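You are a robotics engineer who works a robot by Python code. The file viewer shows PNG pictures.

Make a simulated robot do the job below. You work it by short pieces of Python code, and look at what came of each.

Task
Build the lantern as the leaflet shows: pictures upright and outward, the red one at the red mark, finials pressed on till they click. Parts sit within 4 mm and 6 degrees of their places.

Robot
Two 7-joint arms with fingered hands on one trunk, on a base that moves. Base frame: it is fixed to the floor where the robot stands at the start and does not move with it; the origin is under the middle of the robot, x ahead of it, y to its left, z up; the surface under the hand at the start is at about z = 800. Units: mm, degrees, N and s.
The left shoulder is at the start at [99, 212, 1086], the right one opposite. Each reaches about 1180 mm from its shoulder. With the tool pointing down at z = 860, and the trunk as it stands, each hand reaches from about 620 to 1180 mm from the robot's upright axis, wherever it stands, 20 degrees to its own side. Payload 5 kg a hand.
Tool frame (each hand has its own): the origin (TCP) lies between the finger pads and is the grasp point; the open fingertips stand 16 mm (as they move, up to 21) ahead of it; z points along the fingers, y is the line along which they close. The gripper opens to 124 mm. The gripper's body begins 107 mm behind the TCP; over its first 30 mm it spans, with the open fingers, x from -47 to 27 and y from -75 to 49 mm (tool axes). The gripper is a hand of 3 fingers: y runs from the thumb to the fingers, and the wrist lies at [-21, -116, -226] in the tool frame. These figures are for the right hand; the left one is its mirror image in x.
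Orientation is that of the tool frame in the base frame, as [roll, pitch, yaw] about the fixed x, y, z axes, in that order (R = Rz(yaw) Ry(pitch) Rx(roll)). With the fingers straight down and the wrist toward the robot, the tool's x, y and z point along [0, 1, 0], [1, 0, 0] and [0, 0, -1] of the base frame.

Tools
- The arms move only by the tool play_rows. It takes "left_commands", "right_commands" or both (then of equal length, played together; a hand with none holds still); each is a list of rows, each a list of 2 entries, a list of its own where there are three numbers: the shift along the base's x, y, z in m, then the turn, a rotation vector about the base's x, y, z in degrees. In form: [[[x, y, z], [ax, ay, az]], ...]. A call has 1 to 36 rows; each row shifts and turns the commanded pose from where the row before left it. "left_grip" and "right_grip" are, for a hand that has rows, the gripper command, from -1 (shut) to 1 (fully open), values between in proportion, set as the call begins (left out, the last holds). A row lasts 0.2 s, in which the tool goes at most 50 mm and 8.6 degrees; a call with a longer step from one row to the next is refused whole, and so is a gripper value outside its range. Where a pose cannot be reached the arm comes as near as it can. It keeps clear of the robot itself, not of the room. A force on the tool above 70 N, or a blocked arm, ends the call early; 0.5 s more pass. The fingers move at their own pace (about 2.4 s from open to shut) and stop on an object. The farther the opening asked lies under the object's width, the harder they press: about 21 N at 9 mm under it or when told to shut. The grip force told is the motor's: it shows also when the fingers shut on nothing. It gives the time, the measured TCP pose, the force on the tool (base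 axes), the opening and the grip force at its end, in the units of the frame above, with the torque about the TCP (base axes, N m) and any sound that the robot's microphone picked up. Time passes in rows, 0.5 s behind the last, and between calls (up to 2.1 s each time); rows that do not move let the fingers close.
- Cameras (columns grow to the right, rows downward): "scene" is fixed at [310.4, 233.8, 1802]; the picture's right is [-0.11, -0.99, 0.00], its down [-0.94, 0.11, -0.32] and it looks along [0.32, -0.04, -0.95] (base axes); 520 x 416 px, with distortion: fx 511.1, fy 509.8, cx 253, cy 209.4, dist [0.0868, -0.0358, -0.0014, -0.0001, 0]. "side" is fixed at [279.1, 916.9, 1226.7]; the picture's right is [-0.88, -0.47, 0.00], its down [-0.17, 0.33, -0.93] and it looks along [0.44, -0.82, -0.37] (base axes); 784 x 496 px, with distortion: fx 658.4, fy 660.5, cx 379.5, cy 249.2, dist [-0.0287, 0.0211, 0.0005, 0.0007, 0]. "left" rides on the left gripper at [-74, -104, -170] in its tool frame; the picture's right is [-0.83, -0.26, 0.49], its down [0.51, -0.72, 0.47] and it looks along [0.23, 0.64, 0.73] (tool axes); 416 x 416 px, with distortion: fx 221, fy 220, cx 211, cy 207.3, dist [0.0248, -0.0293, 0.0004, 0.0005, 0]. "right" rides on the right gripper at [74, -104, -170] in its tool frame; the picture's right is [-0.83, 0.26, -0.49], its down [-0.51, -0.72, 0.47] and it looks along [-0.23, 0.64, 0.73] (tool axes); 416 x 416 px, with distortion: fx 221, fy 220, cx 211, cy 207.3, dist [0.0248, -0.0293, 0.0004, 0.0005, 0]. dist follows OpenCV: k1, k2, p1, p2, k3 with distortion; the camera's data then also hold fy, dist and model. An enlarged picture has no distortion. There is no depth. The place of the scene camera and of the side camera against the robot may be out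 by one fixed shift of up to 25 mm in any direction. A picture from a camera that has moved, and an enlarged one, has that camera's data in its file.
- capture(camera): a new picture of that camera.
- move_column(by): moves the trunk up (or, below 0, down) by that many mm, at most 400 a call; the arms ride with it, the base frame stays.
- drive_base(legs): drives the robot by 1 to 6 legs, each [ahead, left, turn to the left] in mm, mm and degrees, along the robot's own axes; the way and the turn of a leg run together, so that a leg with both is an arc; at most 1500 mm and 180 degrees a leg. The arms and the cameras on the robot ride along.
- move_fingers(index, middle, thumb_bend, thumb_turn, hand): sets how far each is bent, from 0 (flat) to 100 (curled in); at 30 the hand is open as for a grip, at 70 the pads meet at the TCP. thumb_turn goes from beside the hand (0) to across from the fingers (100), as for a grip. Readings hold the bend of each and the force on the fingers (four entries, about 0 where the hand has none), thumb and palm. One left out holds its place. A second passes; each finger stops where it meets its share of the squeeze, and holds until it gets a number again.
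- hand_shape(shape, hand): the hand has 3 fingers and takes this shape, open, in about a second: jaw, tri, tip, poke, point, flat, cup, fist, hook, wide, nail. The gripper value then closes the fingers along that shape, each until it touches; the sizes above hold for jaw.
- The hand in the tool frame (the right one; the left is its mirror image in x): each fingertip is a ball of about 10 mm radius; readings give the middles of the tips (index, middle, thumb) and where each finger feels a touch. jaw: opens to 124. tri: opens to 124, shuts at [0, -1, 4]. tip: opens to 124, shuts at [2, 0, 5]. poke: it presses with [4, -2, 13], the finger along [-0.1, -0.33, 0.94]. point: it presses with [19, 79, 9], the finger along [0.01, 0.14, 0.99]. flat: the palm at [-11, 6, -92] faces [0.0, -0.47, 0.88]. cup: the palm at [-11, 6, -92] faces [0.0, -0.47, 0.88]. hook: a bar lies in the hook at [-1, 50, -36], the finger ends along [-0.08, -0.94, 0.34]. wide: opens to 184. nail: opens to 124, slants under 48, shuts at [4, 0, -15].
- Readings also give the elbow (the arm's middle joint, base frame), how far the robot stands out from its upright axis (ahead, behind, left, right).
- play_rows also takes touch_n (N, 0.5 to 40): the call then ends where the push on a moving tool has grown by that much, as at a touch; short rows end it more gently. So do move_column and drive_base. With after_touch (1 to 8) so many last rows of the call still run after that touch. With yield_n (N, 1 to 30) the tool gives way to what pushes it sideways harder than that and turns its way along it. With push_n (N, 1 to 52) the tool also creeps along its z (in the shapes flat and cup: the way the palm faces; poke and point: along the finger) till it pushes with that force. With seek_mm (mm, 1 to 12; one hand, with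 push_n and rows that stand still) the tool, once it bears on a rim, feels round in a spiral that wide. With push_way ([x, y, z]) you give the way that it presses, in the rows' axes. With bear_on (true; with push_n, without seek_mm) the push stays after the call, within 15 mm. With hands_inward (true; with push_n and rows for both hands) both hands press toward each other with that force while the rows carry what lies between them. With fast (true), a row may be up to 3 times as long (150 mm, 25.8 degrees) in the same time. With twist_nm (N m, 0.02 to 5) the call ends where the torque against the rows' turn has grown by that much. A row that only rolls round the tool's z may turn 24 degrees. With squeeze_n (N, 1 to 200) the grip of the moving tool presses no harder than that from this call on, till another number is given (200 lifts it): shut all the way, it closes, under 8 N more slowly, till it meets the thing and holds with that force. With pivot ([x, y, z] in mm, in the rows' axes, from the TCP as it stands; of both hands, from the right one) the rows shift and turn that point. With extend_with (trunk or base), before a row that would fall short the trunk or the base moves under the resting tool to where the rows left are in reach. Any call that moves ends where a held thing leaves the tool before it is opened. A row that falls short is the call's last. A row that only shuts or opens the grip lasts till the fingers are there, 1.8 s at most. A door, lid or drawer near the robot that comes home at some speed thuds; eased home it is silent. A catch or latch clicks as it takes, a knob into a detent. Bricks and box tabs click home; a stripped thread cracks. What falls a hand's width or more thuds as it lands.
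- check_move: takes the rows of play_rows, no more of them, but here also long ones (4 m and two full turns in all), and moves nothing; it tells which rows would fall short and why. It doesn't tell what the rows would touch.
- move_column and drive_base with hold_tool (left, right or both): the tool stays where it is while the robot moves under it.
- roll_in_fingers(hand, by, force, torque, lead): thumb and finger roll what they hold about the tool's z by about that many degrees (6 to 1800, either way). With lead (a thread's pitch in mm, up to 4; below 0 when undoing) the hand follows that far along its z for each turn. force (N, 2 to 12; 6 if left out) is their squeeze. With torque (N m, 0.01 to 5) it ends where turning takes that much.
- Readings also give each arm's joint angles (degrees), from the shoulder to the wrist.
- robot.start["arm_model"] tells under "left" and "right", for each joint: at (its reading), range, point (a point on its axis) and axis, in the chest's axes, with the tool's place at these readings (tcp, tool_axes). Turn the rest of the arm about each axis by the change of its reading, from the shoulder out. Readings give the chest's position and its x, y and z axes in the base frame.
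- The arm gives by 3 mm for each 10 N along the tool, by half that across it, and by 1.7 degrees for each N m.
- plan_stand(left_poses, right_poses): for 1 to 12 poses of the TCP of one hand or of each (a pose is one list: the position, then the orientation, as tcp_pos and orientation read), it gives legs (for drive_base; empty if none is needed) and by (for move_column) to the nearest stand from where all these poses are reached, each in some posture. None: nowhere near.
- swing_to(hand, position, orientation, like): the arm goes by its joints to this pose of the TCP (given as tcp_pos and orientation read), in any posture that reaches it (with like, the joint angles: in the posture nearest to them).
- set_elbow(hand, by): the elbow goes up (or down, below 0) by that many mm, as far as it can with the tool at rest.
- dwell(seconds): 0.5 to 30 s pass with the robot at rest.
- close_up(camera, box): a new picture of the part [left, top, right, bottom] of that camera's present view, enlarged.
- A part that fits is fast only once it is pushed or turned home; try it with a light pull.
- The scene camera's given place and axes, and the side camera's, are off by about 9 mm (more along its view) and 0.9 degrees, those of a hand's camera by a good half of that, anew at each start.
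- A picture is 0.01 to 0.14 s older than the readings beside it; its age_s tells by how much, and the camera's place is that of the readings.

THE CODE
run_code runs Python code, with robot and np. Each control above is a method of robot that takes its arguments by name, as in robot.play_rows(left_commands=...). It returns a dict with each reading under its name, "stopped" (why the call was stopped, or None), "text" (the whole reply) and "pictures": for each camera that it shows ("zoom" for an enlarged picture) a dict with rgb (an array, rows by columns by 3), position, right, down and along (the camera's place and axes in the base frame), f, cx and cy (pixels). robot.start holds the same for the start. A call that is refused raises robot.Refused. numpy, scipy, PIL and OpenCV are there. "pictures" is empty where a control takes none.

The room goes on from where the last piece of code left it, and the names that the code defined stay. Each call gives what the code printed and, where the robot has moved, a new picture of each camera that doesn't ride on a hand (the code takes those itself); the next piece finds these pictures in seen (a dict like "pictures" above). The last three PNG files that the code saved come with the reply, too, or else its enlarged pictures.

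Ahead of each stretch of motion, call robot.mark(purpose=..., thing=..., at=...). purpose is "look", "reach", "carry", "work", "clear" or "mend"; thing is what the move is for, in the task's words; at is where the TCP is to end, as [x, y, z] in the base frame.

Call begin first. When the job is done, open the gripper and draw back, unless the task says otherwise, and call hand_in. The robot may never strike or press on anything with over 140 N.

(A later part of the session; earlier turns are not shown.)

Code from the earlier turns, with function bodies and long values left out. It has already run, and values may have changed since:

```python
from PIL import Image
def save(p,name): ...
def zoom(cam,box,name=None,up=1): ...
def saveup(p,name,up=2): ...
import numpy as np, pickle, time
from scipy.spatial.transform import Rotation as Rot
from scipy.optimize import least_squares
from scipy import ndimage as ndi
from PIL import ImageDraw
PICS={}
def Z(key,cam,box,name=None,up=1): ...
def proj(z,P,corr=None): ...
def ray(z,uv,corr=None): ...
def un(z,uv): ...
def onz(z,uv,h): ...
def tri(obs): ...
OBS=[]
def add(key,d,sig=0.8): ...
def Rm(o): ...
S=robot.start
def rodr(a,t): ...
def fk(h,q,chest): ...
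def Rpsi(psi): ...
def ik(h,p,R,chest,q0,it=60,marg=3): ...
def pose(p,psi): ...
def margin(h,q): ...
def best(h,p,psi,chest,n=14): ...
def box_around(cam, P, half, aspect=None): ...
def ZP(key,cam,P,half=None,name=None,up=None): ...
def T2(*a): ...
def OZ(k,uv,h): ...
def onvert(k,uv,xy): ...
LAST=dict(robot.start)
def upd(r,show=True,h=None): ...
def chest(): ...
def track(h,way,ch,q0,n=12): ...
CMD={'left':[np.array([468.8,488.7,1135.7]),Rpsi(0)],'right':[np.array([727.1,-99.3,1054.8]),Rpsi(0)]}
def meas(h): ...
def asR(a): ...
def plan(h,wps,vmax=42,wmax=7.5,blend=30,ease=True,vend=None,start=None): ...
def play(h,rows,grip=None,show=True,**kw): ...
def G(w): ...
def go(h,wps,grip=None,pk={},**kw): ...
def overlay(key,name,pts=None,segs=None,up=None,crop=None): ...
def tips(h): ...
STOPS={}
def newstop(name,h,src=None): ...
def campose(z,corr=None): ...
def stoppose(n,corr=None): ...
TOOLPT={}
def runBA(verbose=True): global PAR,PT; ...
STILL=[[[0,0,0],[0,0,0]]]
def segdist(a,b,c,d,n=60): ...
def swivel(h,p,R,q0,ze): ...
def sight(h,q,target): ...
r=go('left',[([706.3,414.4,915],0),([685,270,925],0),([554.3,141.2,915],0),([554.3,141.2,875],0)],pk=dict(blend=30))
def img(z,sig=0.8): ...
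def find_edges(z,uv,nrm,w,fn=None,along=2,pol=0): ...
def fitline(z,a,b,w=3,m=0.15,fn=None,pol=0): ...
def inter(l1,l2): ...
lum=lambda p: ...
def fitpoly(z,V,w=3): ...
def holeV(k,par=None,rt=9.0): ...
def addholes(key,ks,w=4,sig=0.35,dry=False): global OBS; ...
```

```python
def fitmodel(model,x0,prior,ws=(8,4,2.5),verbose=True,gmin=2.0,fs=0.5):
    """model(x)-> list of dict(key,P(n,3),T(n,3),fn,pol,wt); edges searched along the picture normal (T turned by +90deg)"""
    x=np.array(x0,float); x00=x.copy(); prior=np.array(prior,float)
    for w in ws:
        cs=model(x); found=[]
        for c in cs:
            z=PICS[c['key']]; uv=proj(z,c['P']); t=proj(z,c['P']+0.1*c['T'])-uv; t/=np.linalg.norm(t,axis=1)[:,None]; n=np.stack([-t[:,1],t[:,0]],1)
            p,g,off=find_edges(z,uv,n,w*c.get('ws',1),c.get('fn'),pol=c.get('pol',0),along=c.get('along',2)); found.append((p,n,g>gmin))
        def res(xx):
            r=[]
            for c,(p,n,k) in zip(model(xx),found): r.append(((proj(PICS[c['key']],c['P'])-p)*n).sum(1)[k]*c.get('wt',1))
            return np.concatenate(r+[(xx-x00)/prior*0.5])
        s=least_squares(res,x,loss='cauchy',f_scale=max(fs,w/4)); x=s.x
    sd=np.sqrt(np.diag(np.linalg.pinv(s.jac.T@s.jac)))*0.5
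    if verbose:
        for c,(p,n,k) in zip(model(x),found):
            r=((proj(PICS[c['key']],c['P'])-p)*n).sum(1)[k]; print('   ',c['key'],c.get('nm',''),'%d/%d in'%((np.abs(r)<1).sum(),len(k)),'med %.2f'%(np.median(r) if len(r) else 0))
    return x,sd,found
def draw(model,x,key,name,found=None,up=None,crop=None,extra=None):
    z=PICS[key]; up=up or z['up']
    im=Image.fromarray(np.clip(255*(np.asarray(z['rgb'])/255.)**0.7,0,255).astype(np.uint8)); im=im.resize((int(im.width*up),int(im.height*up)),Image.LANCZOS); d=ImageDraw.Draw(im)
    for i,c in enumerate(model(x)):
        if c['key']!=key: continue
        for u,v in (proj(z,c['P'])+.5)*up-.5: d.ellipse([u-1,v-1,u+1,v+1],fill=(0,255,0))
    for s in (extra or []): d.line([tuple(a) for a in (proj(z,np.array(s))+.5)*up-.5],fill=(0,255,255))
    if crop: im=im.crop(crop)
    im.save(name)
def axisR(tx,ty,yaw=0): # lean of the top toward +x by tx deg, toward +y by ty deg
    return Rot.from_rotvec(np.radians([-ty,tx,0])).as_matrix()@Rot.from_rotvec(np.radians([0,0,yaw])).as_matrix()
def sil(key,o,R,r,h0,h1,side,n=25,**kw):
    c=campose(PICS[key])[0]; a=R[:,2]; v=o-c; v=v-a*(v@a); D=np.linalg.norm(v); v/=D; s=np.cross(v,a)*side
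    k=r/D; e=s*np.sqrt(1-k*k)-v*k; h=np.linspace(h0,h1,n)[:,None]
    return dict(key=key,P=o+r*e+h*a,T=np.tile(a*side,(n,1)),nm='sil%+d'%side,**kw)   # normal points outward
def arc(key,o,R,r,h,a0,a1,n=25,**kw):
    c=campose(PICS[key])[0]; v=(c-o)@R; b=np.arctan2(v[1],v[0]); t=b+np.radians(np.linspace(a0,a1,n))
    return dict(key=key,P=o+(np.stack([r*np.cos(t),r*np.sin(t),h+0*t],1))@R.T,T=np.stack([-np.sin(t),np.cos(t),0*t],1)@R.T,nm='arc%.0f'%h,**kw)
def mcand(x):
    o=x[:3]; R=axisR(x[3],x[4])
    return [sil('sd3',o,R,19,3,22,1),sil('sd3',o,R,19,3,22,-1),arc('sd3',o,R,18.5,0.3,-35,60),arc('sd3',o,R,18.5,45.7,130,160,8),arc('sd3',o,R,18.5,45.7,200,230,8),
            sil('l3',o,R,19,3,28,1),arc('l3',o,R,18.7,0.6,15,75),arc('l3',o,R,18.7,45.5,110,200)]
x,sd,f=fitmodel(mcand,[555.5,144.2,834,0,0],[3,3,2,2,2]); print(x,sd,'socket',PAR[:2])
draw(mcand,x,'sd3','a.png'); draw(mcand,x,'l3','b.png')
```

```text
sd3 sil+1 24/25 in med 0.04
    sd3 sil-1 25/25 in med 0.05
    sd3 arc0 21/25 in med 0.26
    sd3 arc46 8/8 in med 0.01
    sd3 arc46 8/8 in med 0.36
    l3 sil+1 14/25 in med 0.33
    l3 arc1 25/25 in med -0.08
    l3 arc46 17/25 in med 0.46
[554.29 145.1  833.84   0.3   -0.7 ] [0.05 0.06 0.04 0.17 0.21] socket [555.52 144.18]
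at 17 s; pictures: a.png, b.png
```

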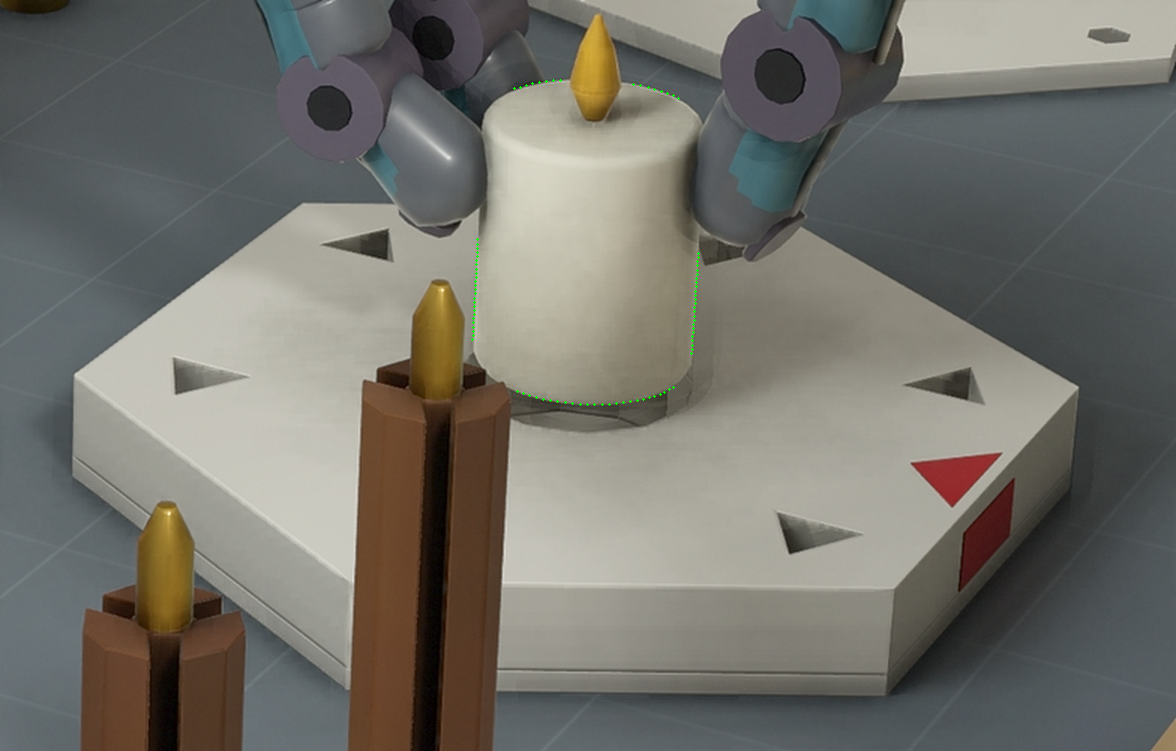

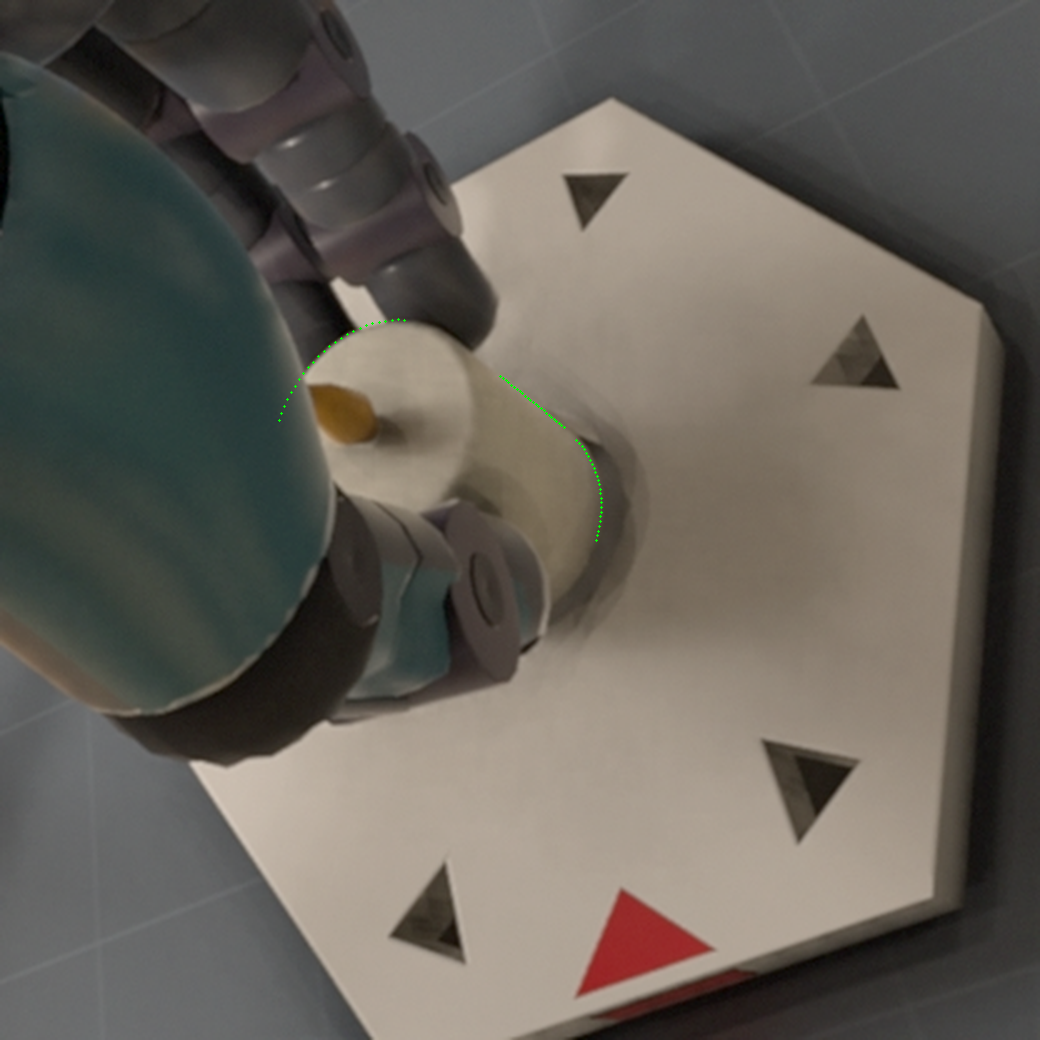

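```python
def down(h,corr,dist,first=2.0,step=4.0,rot=None,**kw):
    rows=[[[corr[0]/1000,corr[1]/1000,-first/1000],list(map(float,rot if rot is not None else [0,0,0]))]]
    n=int(np.ceil((dist-first)/step)); rows+=[[[0,0,-(dist-first)/n/1000],[0,0,0]]]*n
    return play(h,rows,**kw)
r=down('left',[1.2,-0.8],22.5,first=1.5,touch_n=4)
print(r['text'][:400])
Z('sd4','side',[395,245,535,340],'a.png',1.5)
```

```text
t=18.4 stopped=None
 left pos [555.2, 140.2, 854.3] ori [180.0, 0.0, 90.0] F [0.5, 1.4, 2.6] T [0.03, -0.03, -0.02] w 26.2 gf 21.3 q [52.9, 34.9, -40.1, 114.1, 21.0, -85.0, 46.0]
  meas-cmd [-0.3 -0.2  1.8] [0. 0. 0.]
time: 18.4
left_tcp_pos: [555.2, 140.2, 854.3]
left_orientation: [180.0, 0.0, 90.0]
left_wrist_force: [0.5, 1.4, 2.6]
left_wrist_torque: [0.03, -0.03, -0.02]
left_width: 26.2
left_gripper_force: 21.3
left_shape: jaw
left_bend: [64.0, 62.0, 60.0, 100.0]
left_finger forces: [12.0, 8.1, 0.1, 0.0, 21.7, 0.0]
left_fingertips: [[-9.1, 17.9, 4.8], [15.8, 22.8, 5.3], [1.2, -26.7, 4.7]]
left_touch: [[-6.1,
at 18 s; pictures: scene, side, a.png
```

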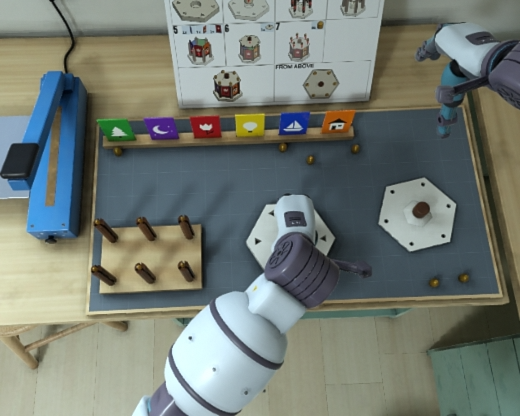

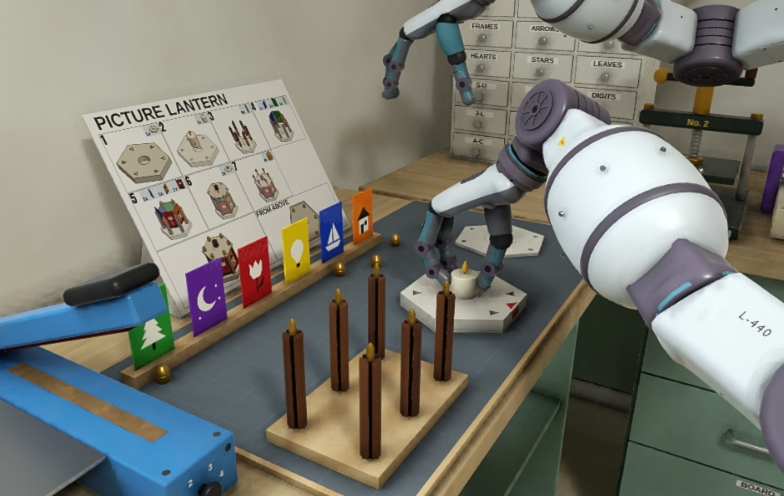

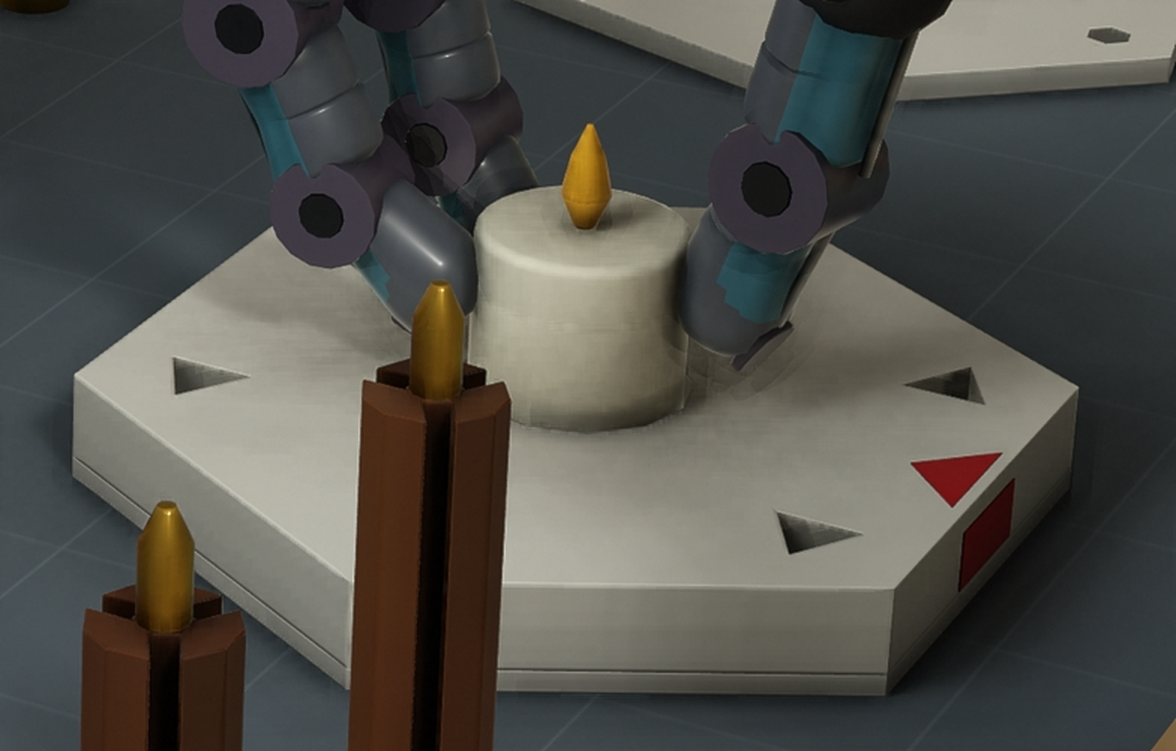

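```python
CMD['left'][0]=CMD['left'][0]+np.array([0.25,-0.9,0])
YAW=PAR[2]
def tcp_for(P,psi,off): return np.array(P,float)-asR(psi)@np.array(off,float)
robot.mark(purpose='clear',thing='candle',at=[555,140,910])
r=play('left',STILL,grip=G(48))
g=tcp_for([*PT['pt5'][:2],914],YAW,[4.2,0.3,5])
robot.mark(purpose='reach',thing='post',at=g.tolist())
c=CMD['left'][0]
r=go('left',[([c[0],c[1],925],0),([g[0]+10,g[1]-60,990],YAW),([g[0],g[1],985],YAW),(g,YAW)],pk=dict(blend=25))
print(g,r['left_fingertips'],r['left_elbow'])
newstop('L5','left')
ZP('sd5','side',[501,347,890],name='a.png',half=100)
ZP('l5','left',[501,347,880],name='b.png',half=60); PICS['l5']['stop']='L5'
```

```text
t=19.7 stopped=None
 left pos [556.3, 139.6, 852.8] ori [180.0, 0.0, 90.0] F [0.2, -0.4, 0.2] T [0.04, -0.04, 0.01] w 46.2 gf 0.1 q [52.9, 34.9, -40.2, 114.1, 20.9, -84.9, 46.0]
  meas-cmd [0.55 0.1  0.3 ] [0. 0. 0.]
t=22.3 stopped=None
 left pos [500.0, 345.0, 918.2] ori [180.0, -0.2, 86.8] F [-0.3, 1.1, -0.9] T [-0.01, -0.01, -0.01] w 46.4 gf 0.0 q [39.6, 58.3, -19.6, 121.7, 42.4, -74.6, 35.0]
  meas-cmd [-0.96  2.49 -0.8 ] [ 0.2  -0.01 -0.19]
[500.96 342.51 919.  ] [[-7.8, 34.4, 5.4], [16.1, 33.2, 4.8], [0.8, -35.2, 4.4]] [27.3, 612.4, 1044.4]
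at 22 s; pictures: scene, side, a.png, b.png
```

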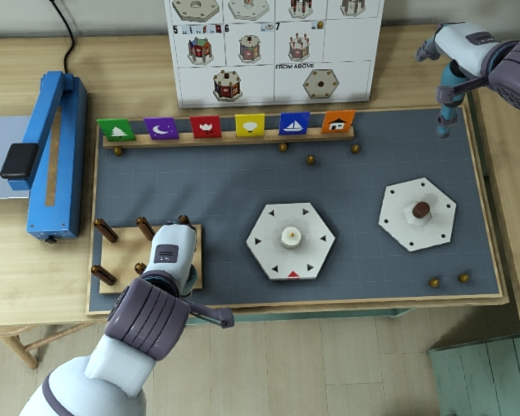

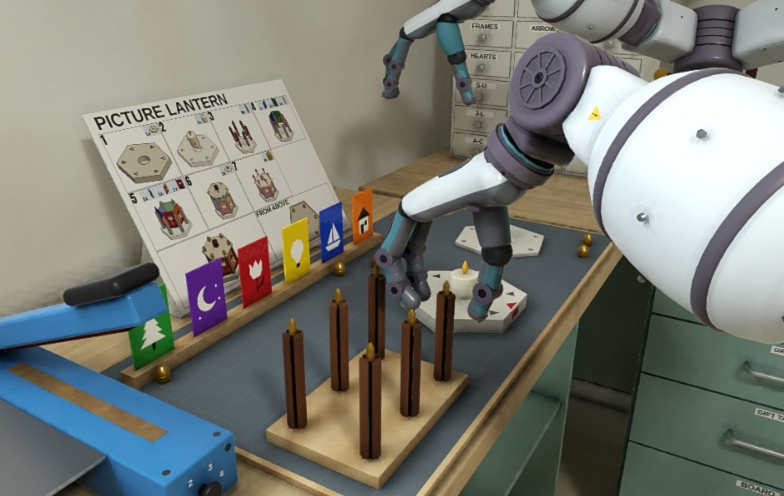

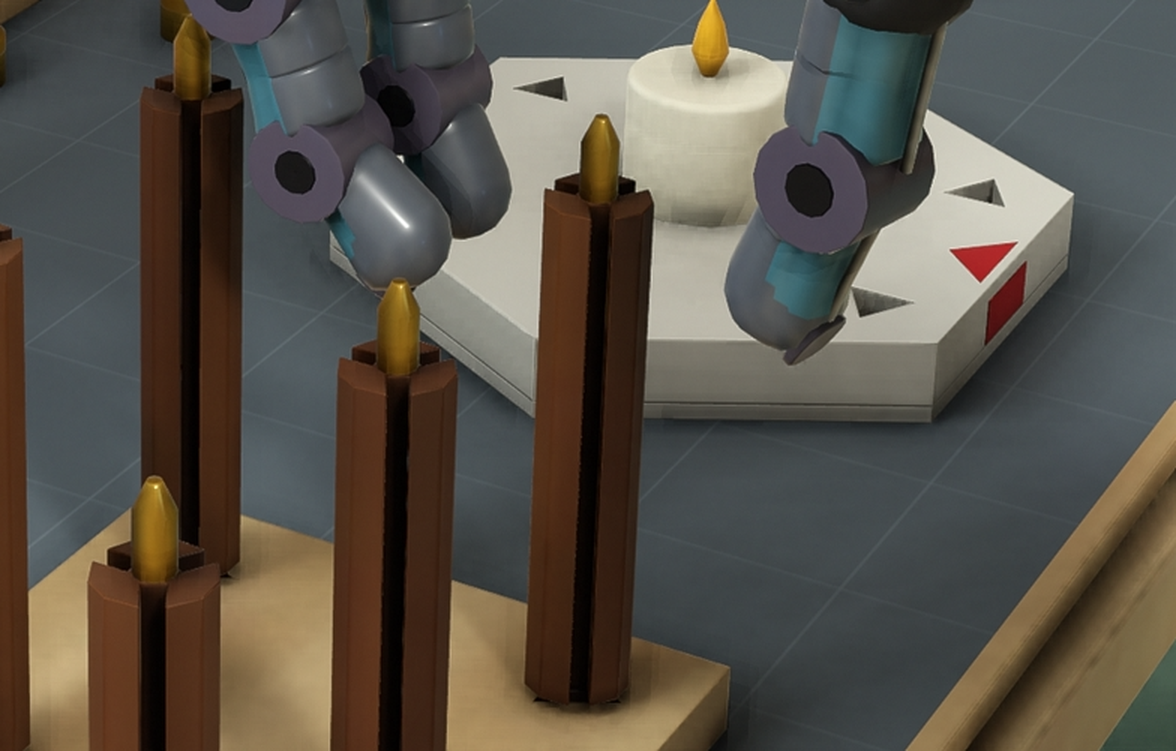

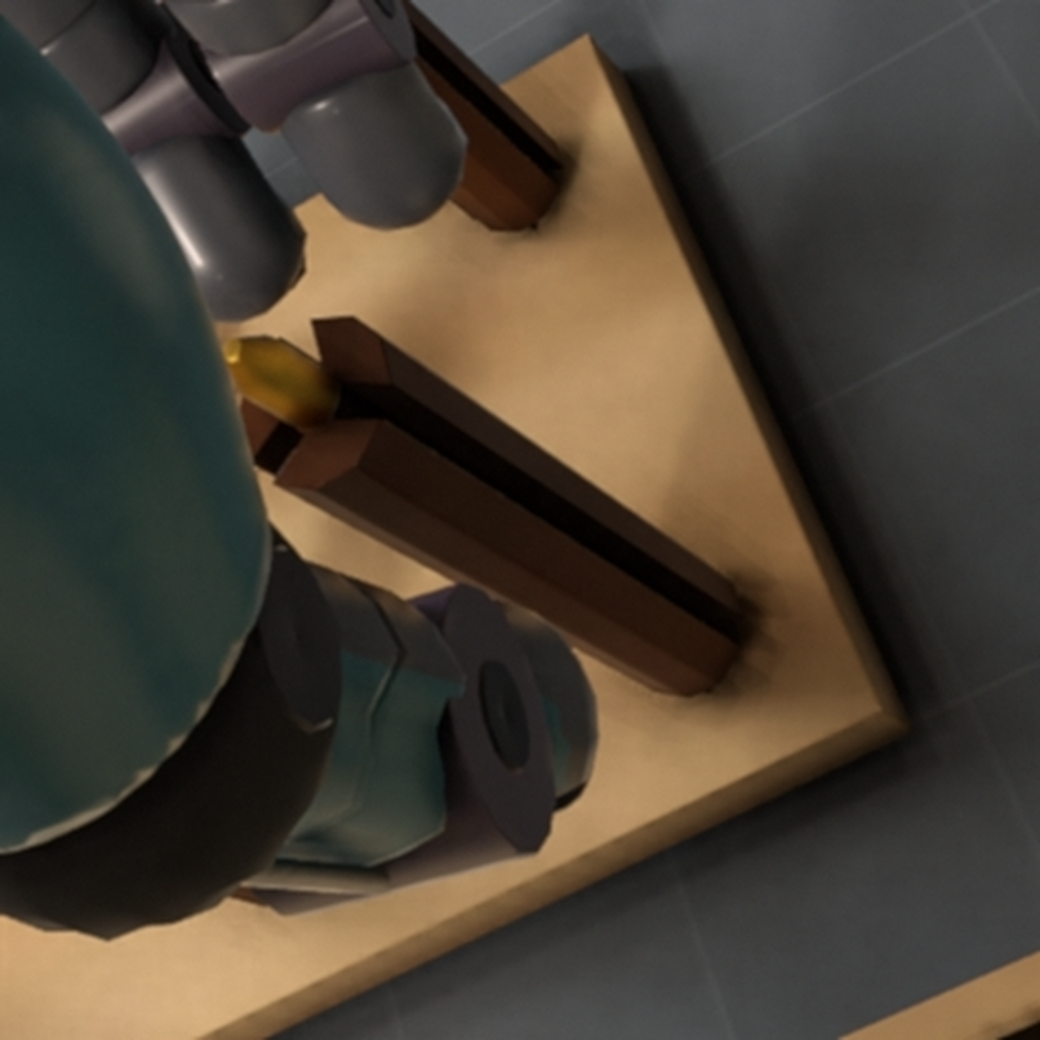

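```python
PH=103.0; PR=10.0; GW=1.95
def post_verts(R=None,gw=None):
    R=R or PR; gw=gw or GW
    a=np.degrees(np.arcsin(gw/R)); ang=np.concatenate([np.linspace(a,120-a,4)+120*j for j in range(3)])
    return ang,np.stack([R*np.cos(np.radians(ang)),R*np.sin(np.radians(ang)),0*ang],1)
def vline(key,o,R,v,h0,h1,sgn,n=20,**kw):
    h=np.linspace(h0,h1,n)[:,None]; a=R[:,2]
    return dict(key=key,P=o+R@v+h*a,T=np.tile(a*sgn,(n,1)),**kw)
def seg(key,A,B,n=10,m=0.15,**kw):
    t=np.linspace(m,1-m,n)[:,None]; return dict(key=key,P=A+(B-A)*t,T=np.tile((B-A)/np.linalg.norm(B-A),(n,1)),**kw)
def post_curves(key,o,R,R0,h0=3,h1=75,pin=True,groove=True,pr=None,gw=None):
    ang,V=post_verts(pr,gw); c=campose(PICS[key])[0]; v=(c-o)@R0; b=np.degrees(np.arctan2(v[1],v[0]))
    lat=np.sin(np.radians(ang-b)); out=[]
    out.append(vline(key,o,R,V[lat.argmax()],h0,h1,1,nm='R')); out.append(vline(key,o,R,V[lat.argmin()],h0,h1,-1,nm='L'))
    if groove:
        for j in range(3):
            d=(120*j-b+180)%360-180
            if abs(d)<50:
                # the near lip of the groove is an occluding edge; both lips are edges
                out.append(vline(key,o,R,V[4*j],h0+2,h1,1,nm='g+',ws=0.5,wt=0.7,fn=lum,pol=1)); out.append(vline(key,o,R,V[(4*j-1)%12],h0+2,h1,-1,nm='g-',ws=0.5,wt=0.7,fn=lum,pol=1))
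    if pin:
        out+= [sil(key,o,R,3.4,PH+4,PH+9.5,s,6) for s in(1,-1)]
        out.append(arc(key,o,R,1.4,PH+16,130,230,6,along=0))
    return out
def mk_post(keys,yaw0,**kw):
    R0=axisR(0,0,yaw0)
    def m(x):
        R=axisR(x[3],x[4],x[5]); return sum([post_curves(k,x[:3],R,R0,**kw) for k in keys],[])
    return m
R0_=axisR(0,0,YAW)
def m5(x):
    R=axisR(x[3],x[4],x[5]); return sum([post_curves(k,x[:3],R,R0_,pr=x[6],gw=x[7],h1=95) for k in('sd5','sc_posts')],[])
x5,sd,f=fitmodel(m5,[*PT['pt5'][:2],823,0,0,YAW,10,1.95],[2,2,1,1,1,5,1,1],ws=(4,3,2)); print(x5,sd)
draw(m5,x5,'sd5','a.png')
def m5h(x):
    STOPS['L5']['d'][:3]=x; return post_curves('l5',x5[:3],axisR(*x5[3:6]),R0_,pr=x5[6],gw=x5[7],h1=95)+[seg('l5',PT['rBR'],PT['rFR'],20,0.05),seg('l5',PT['rFR'],PT['rFR']*.6+PT['rFL']*.4,20,0.05)]
d,sd,f=fitmodel(m5h,[0,0,0],[2,2,1],ws=(10,5,2.5)); print('stop corr',d,sd,'true',stoppose('L5')[0],'cmd',CMD['left'][0])
draw(m5h,d,'l5','b.png')
```

```text
sd5 R 20/20 in med 0.05
    sd5 L 20/20 in med 0.08
    sd5 g+ 20/20 in med -0.01
    sd5 g- 20/20 in med 0.00
    sd5 sil+1 6/6 in med 0.01
    sd5 sil-1 6/6 in med -0.21
    sd5 arc119 6/6 in med -0.04
    sc_posts R 20/20 in med -0.13
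    sc_posts L 20/20 in med -0.05
    sc_posts g+ 20/20 in med 0.05
    sc_posts g- 19/20 in med -0.01
    sc_posts sil+1 6/6 in med -0.08
    sc_posts sil-1 6/6 in med -0.69
    sc_posts arc119 6/6 in med 0.12
[501.11 347.05 822.74   0.05  -0.04  -3.7   10.02   1.92] [0.04 0.06 0.08 0.04 0.05 0.2  0.02 0.03]
    l5 R 20/20 in med -0.33
    l5 L 13/20 in med -0.10
    l5 g+ 19/20 in med -0.27
    l5 g- 19/20 in med -0.04
    l5 sil+1 0/6 in med -1.56
    l5 sil-1 6/6 in med -0.90
    l5 arc119 4/6 in med 0.12
    l5  14/20 in med -0.81
    l5  20/20 in med 0.13
stop corr [-2.45 -1.74  5.14] [0.13 0.09 0.3 ] true [497.55 343.26 923.34] cmd [500.96 342.51 919.  ]
at 22 s; pictures: a.png, b.png
```

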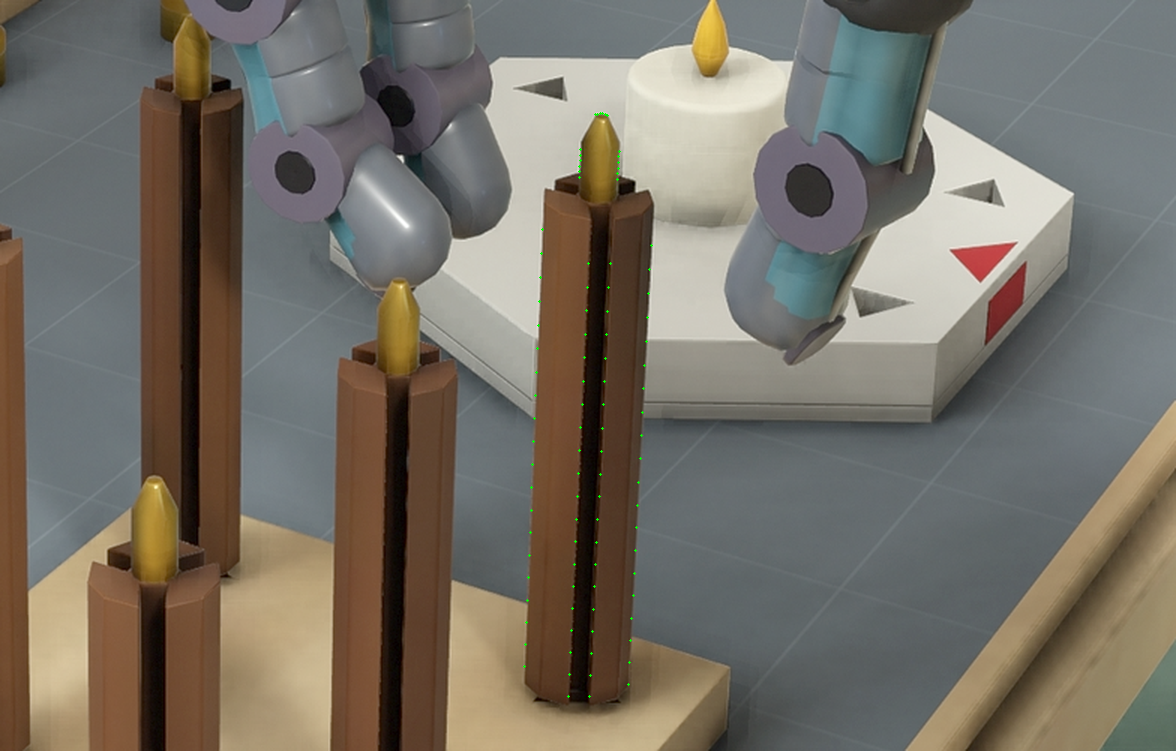

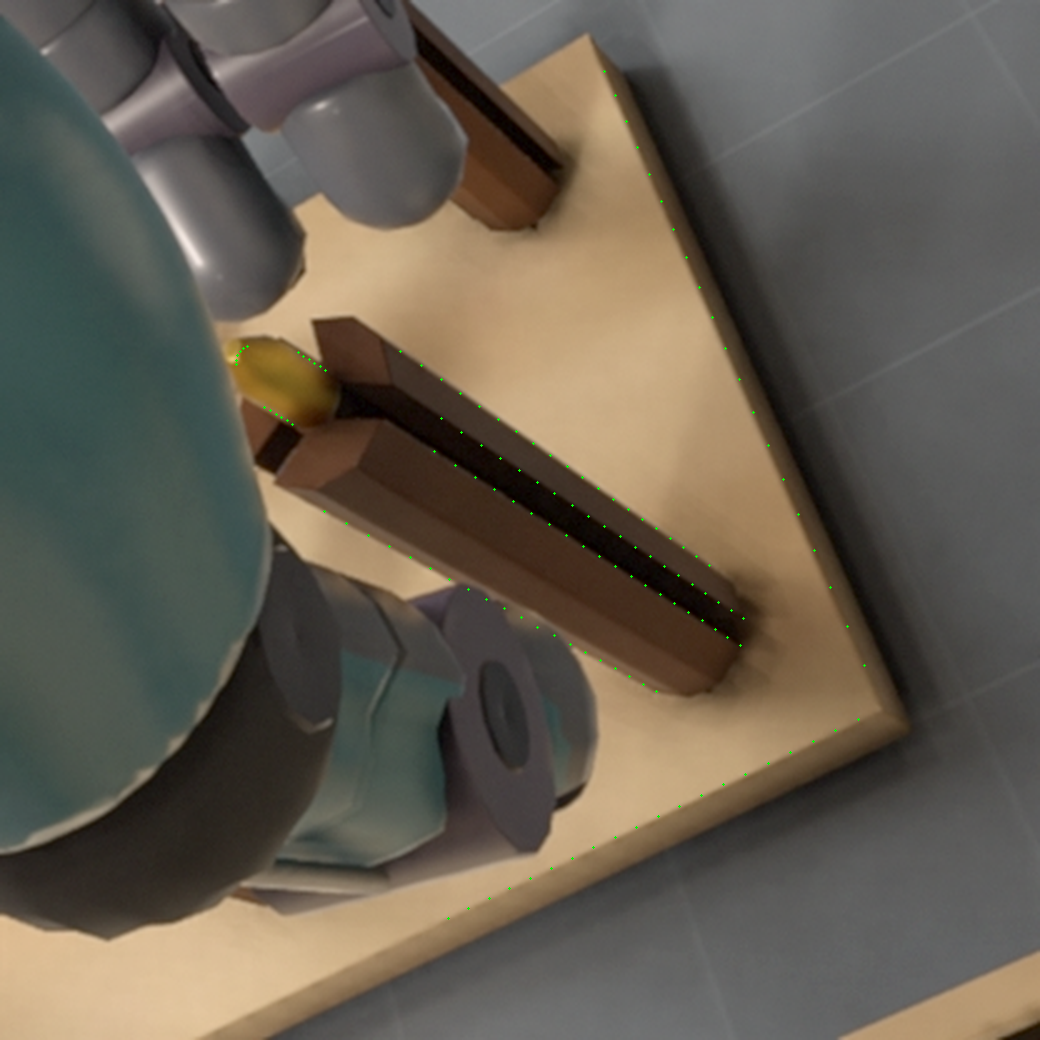

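```python
PH=103.0; GW=1.93
STOPS['L5']['d'][:]=0
add('l5',{'rBR':(587,34),'rFR':(880,708),'pt5':(232,352)},0.8)
add('sd5',{'pt5':(601,117),'pt4':(400,281),'pt3':(154,480),'rFR':(729,667)},0.6)
for n,t in zip('imt',STOPS['L5']['tips']): TOOLPT['l5f'+n]=('L5',t,0.7)
add('sd5',{'l5fm':(400,238),'l5fi':(464,190),'l5ft':(777,295)},1.5)
runBA(); print(stoppose('L5')[0],CMD['left'][0])
r=robot.capture(camera='left'); print(r['pictures']['left']['position'],PICS['l5']['position'])
p,R=stoppose('L5'); print('post in tool',(np.array([*PT['pt5'][:2],914])-p)@R)
```

```text
rms 0.5576916478292401
scene [-11.35  11.94 -10.42   0.13  -0.13  -0.78]
side [  2.3    5.49 -16.97  -0.17   0.01  -0.24]
left [ 2.95  0.58 -5.15 -0.25 -0.25 -0.14]
right [-0.03 -0.99  2.83  0.19  0.11  0.1 ]
L0 [-0.06  0.5   0.23  0.01 -0.06 -0.  ]
L1 [ 0.34 -0.4   0.09 -0.01 -0.01  0.02]
L3 [ 0.06  0.2  -0.33  0.    0.   -0.  ]
L5 [-0.38 -0.71  0.21  0.    0.05 -0.01]
R0 [ 0.05  0.27 -0.22 -0.   -0.02 -0.01]
base [555.06 144.76  -3.01 828.93  88.04  66.05] [0.63 0.8  0.08 0.56 0.15 0.1 ]
lid [ 589.16 -119.19    8.69  815.02   82.16   66.08]
fl [707.13 417.85 874.  ]
l1fi tool res [ 0.22  0.37 -0.19]
l1fm tool res [0.2  0.02 0.29]
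l1ft tool res [ 0.01 -0.22  0.32]
l5fi tool res [-0.54 -0.36 -0.7 ]
l5fm tool res [ 0.04  0.62 -0.5 ]
l5ft tool res [ 0.21  1.41 -0.3 ]
lfi tool res [-0.49 -2.2   0.68]
lfm tool res [-0.18 -0.12 -0.5 ]
lft tool res [0.13 0.06 0.57]
pt0 [593.29 493.27 941.61]
pt1 [589.45 418.31 941.69]
pt2 [585.48 343.1  941.62]
pt3 [508.65 497.61 941.64]
pt4 [504.76 422.4  941.56]
pt5 [500.89 347.5  941.47]
rfi tool res [ 0.26 -0.02 -0.15]
rfm tool res [-0.24  0.03 -0.24]
rft tool res [ 0.43 -0.06  0.85]
[499.62 344.29 918.41] [500.96 342.51 919.  ]
[ 393.1  276.9 1088.5] [ 393.1  276.9 1088.5]
post in tool [3.26 1.09 4.42]
at 22 s; pictures: none, as the robot has not moved
```

```python
r=play('left',[[[0.0007,-0.0008,0],[0,0,0]]]+STILL*3,grip=-1)
print(r['left_fingertips'],r['left_finger forces'],r.get('left_touch'))
newstop('L6','left')
ZP('sd6','side',[501,347,890],name='a.png',half=100)
ZP('l6','left',[501,347,880],name='b.png',half=60); PICS['l6']['stop']='L6'
m=mk_post(['sd6','l6'],YAW,h1=70,pin=False)
x,sd,f=fitmodel(m,[*PT['pt5'][:2],822.5,0,0,YAW],[1,1,.2,1,1,5],ws=(6,3,2)); print(x,sd)
```

```text
t=23.6 stopped=None
 left pos [501.0, 342.9, 919.3] ori [180.0, -0.2, 86.8] F [0.0, 0.5, -0.2] T [0.0, 0.0, -0.02] w 12.3 gf 0.0 q [39.9, 58.1, -19.8, 121.7, 42.3, -74.8, 35.0]
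  meas-cmd [-0.66  1.19  0.3 ] [ 0.2  -0.01 -0.19]
[[-7.7, 13.8, 5.4], [16.7, 16.9, 4.9], [-0.5, -17.4, 3.5]] [0.1, 0.3, 0.0, 0.0, 0.6, 0.0] [None, [12.2, 9.1, 5.1], [2.9, -8.4, 4.0]]
    sd6 R 20/20 in med -0.11
    sd6 L 20/20 in med -0.14
    sd6 g+ 20/20 in med 0.03
    sd6 g- 20/20 in med -0.02
    l6 R 20/20 in med 0.01
    l6 L 12/20 in med 0.17
    l6 g+ 19/20 in med 0.00
    l6 g- 19/20 in med -0.10
[501.17 347.22 822.5    1.11  -0.22  -3.47] [0.04 0.05 0.2  0.06 0.07 0.16]
at 24 s; pictures: scene, side, a.png, b.png
```

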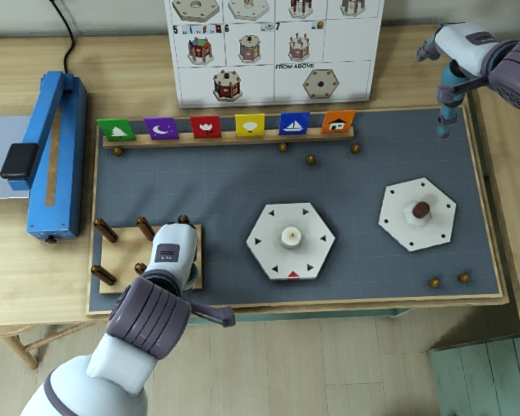

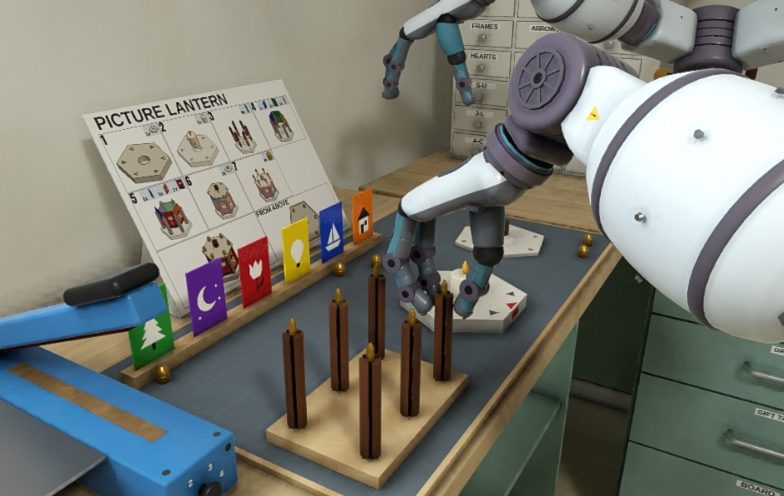

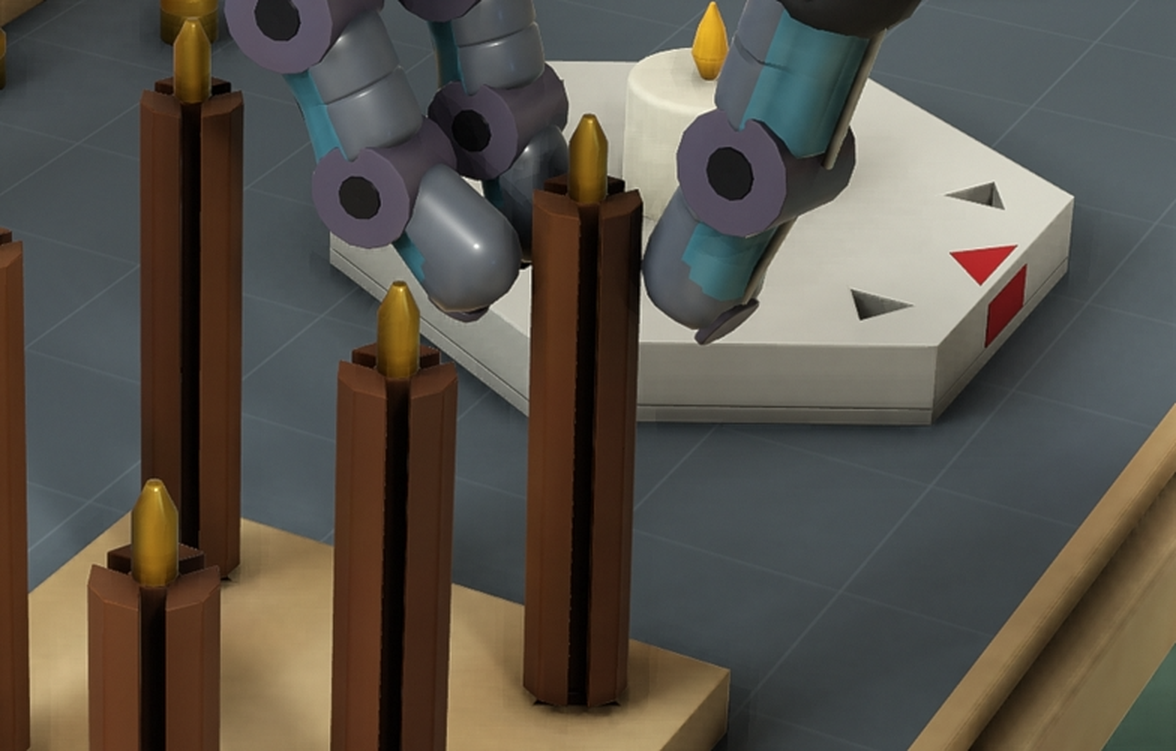

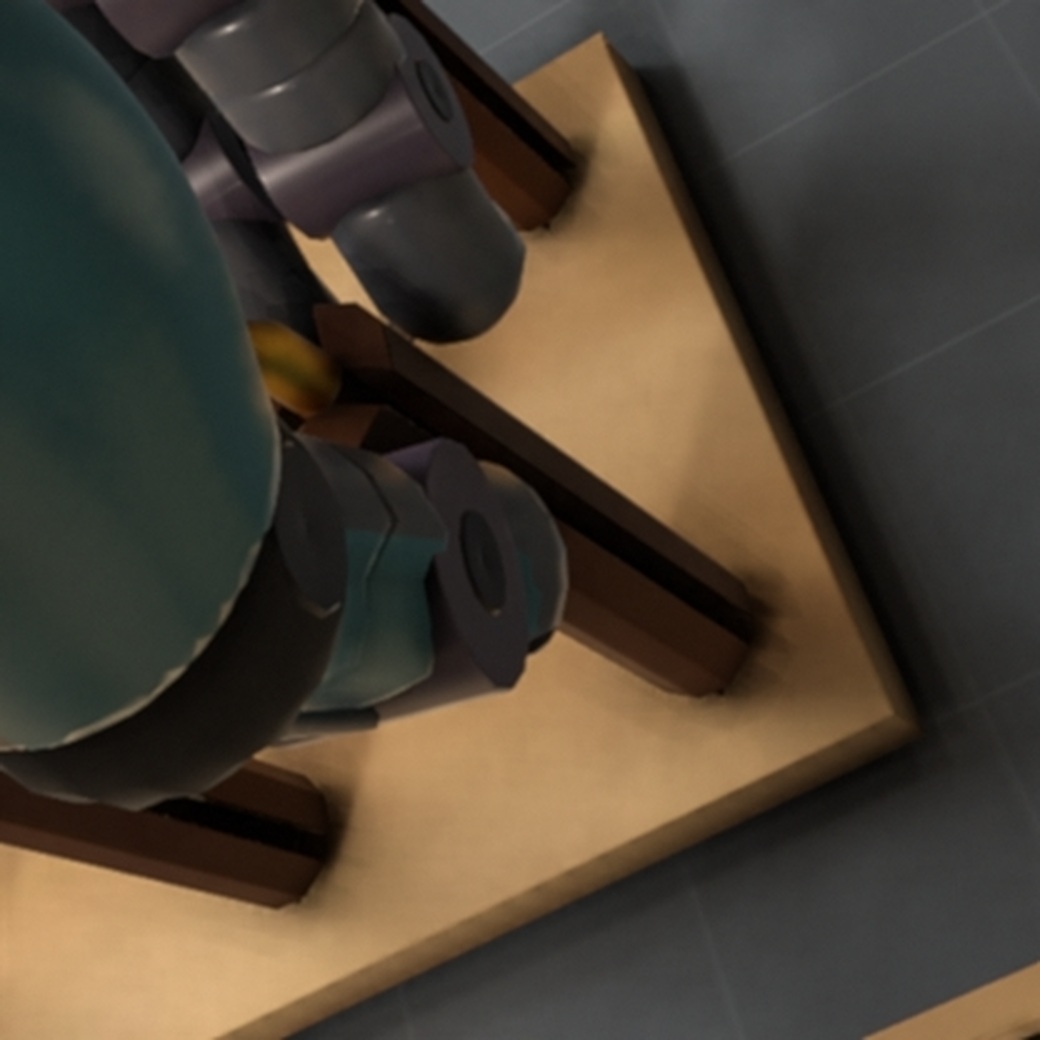

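```python
r=play('left',STILL,grip=-1)
print(r['left_fingertips'],r['left_finger forces'],r.get('left_touch'))
newstop('L6','left')
ZP('sd6','side',[501,347,890],name='a.png',half=100)
ZP('l6','left',[501,347,880],name='b.png',half=60); PICS['l6']['stop']='L6'
m=mk_post(['sd6','l6'],YAW,h1=50,pin=False)
x,sd,f=fitmodel(m,[*PT['pt5'][:2],822.5,0,0,YAW],[1,1,.2,1,1,5],ws=(6,3,2)); print(x,sd)
```

```text
t=24.3 stopped=None
 left pos [501.0, 343.0, 919.2] ori [179.9, -0.2, 86.8] F [-1.5, -0.2, -0.3] T [-0.01, 0.04, 0.04] w 8.2 gf 20.6 q [39.9, 58.1, -19.8, 121.7, 42.2, -74.8, 35.0]
  meas-cmd [-0.66  1.29  0.2 ] [ 0.19 -0.11 -0.19]
[[-7.3, 3.8, 3.2], [15.3, 17.4, 5.6], [-2.9, -10.9, 2.1]] [0.1, 11.5, 0.1, 0.1, 16.3, 0.0] [None, [12.3, 11.9, 4.5], [-0.2, -3.0, 2.9]]
    sd6 R 20/20 in med -0.27
    sd6 L 20/20 in med -0.32
    sd6 g+ 20/20 in med -0.01
    sd6 g- 20/20 in med 0.04
    l6 R 20/20 in med -0.04
    l6 L 20/20 in med 0.14
    l6 g+ 19/20 in med 0.08
    l6 g- 20/20 in med -0.22
[500.84 347.74 822.5    2.92   1.59  -3.2 ] [0.05 0.06 0.2  0.09 0.11 0.19]
at 24 s; pictures: scene, side, a.png, b.png
```

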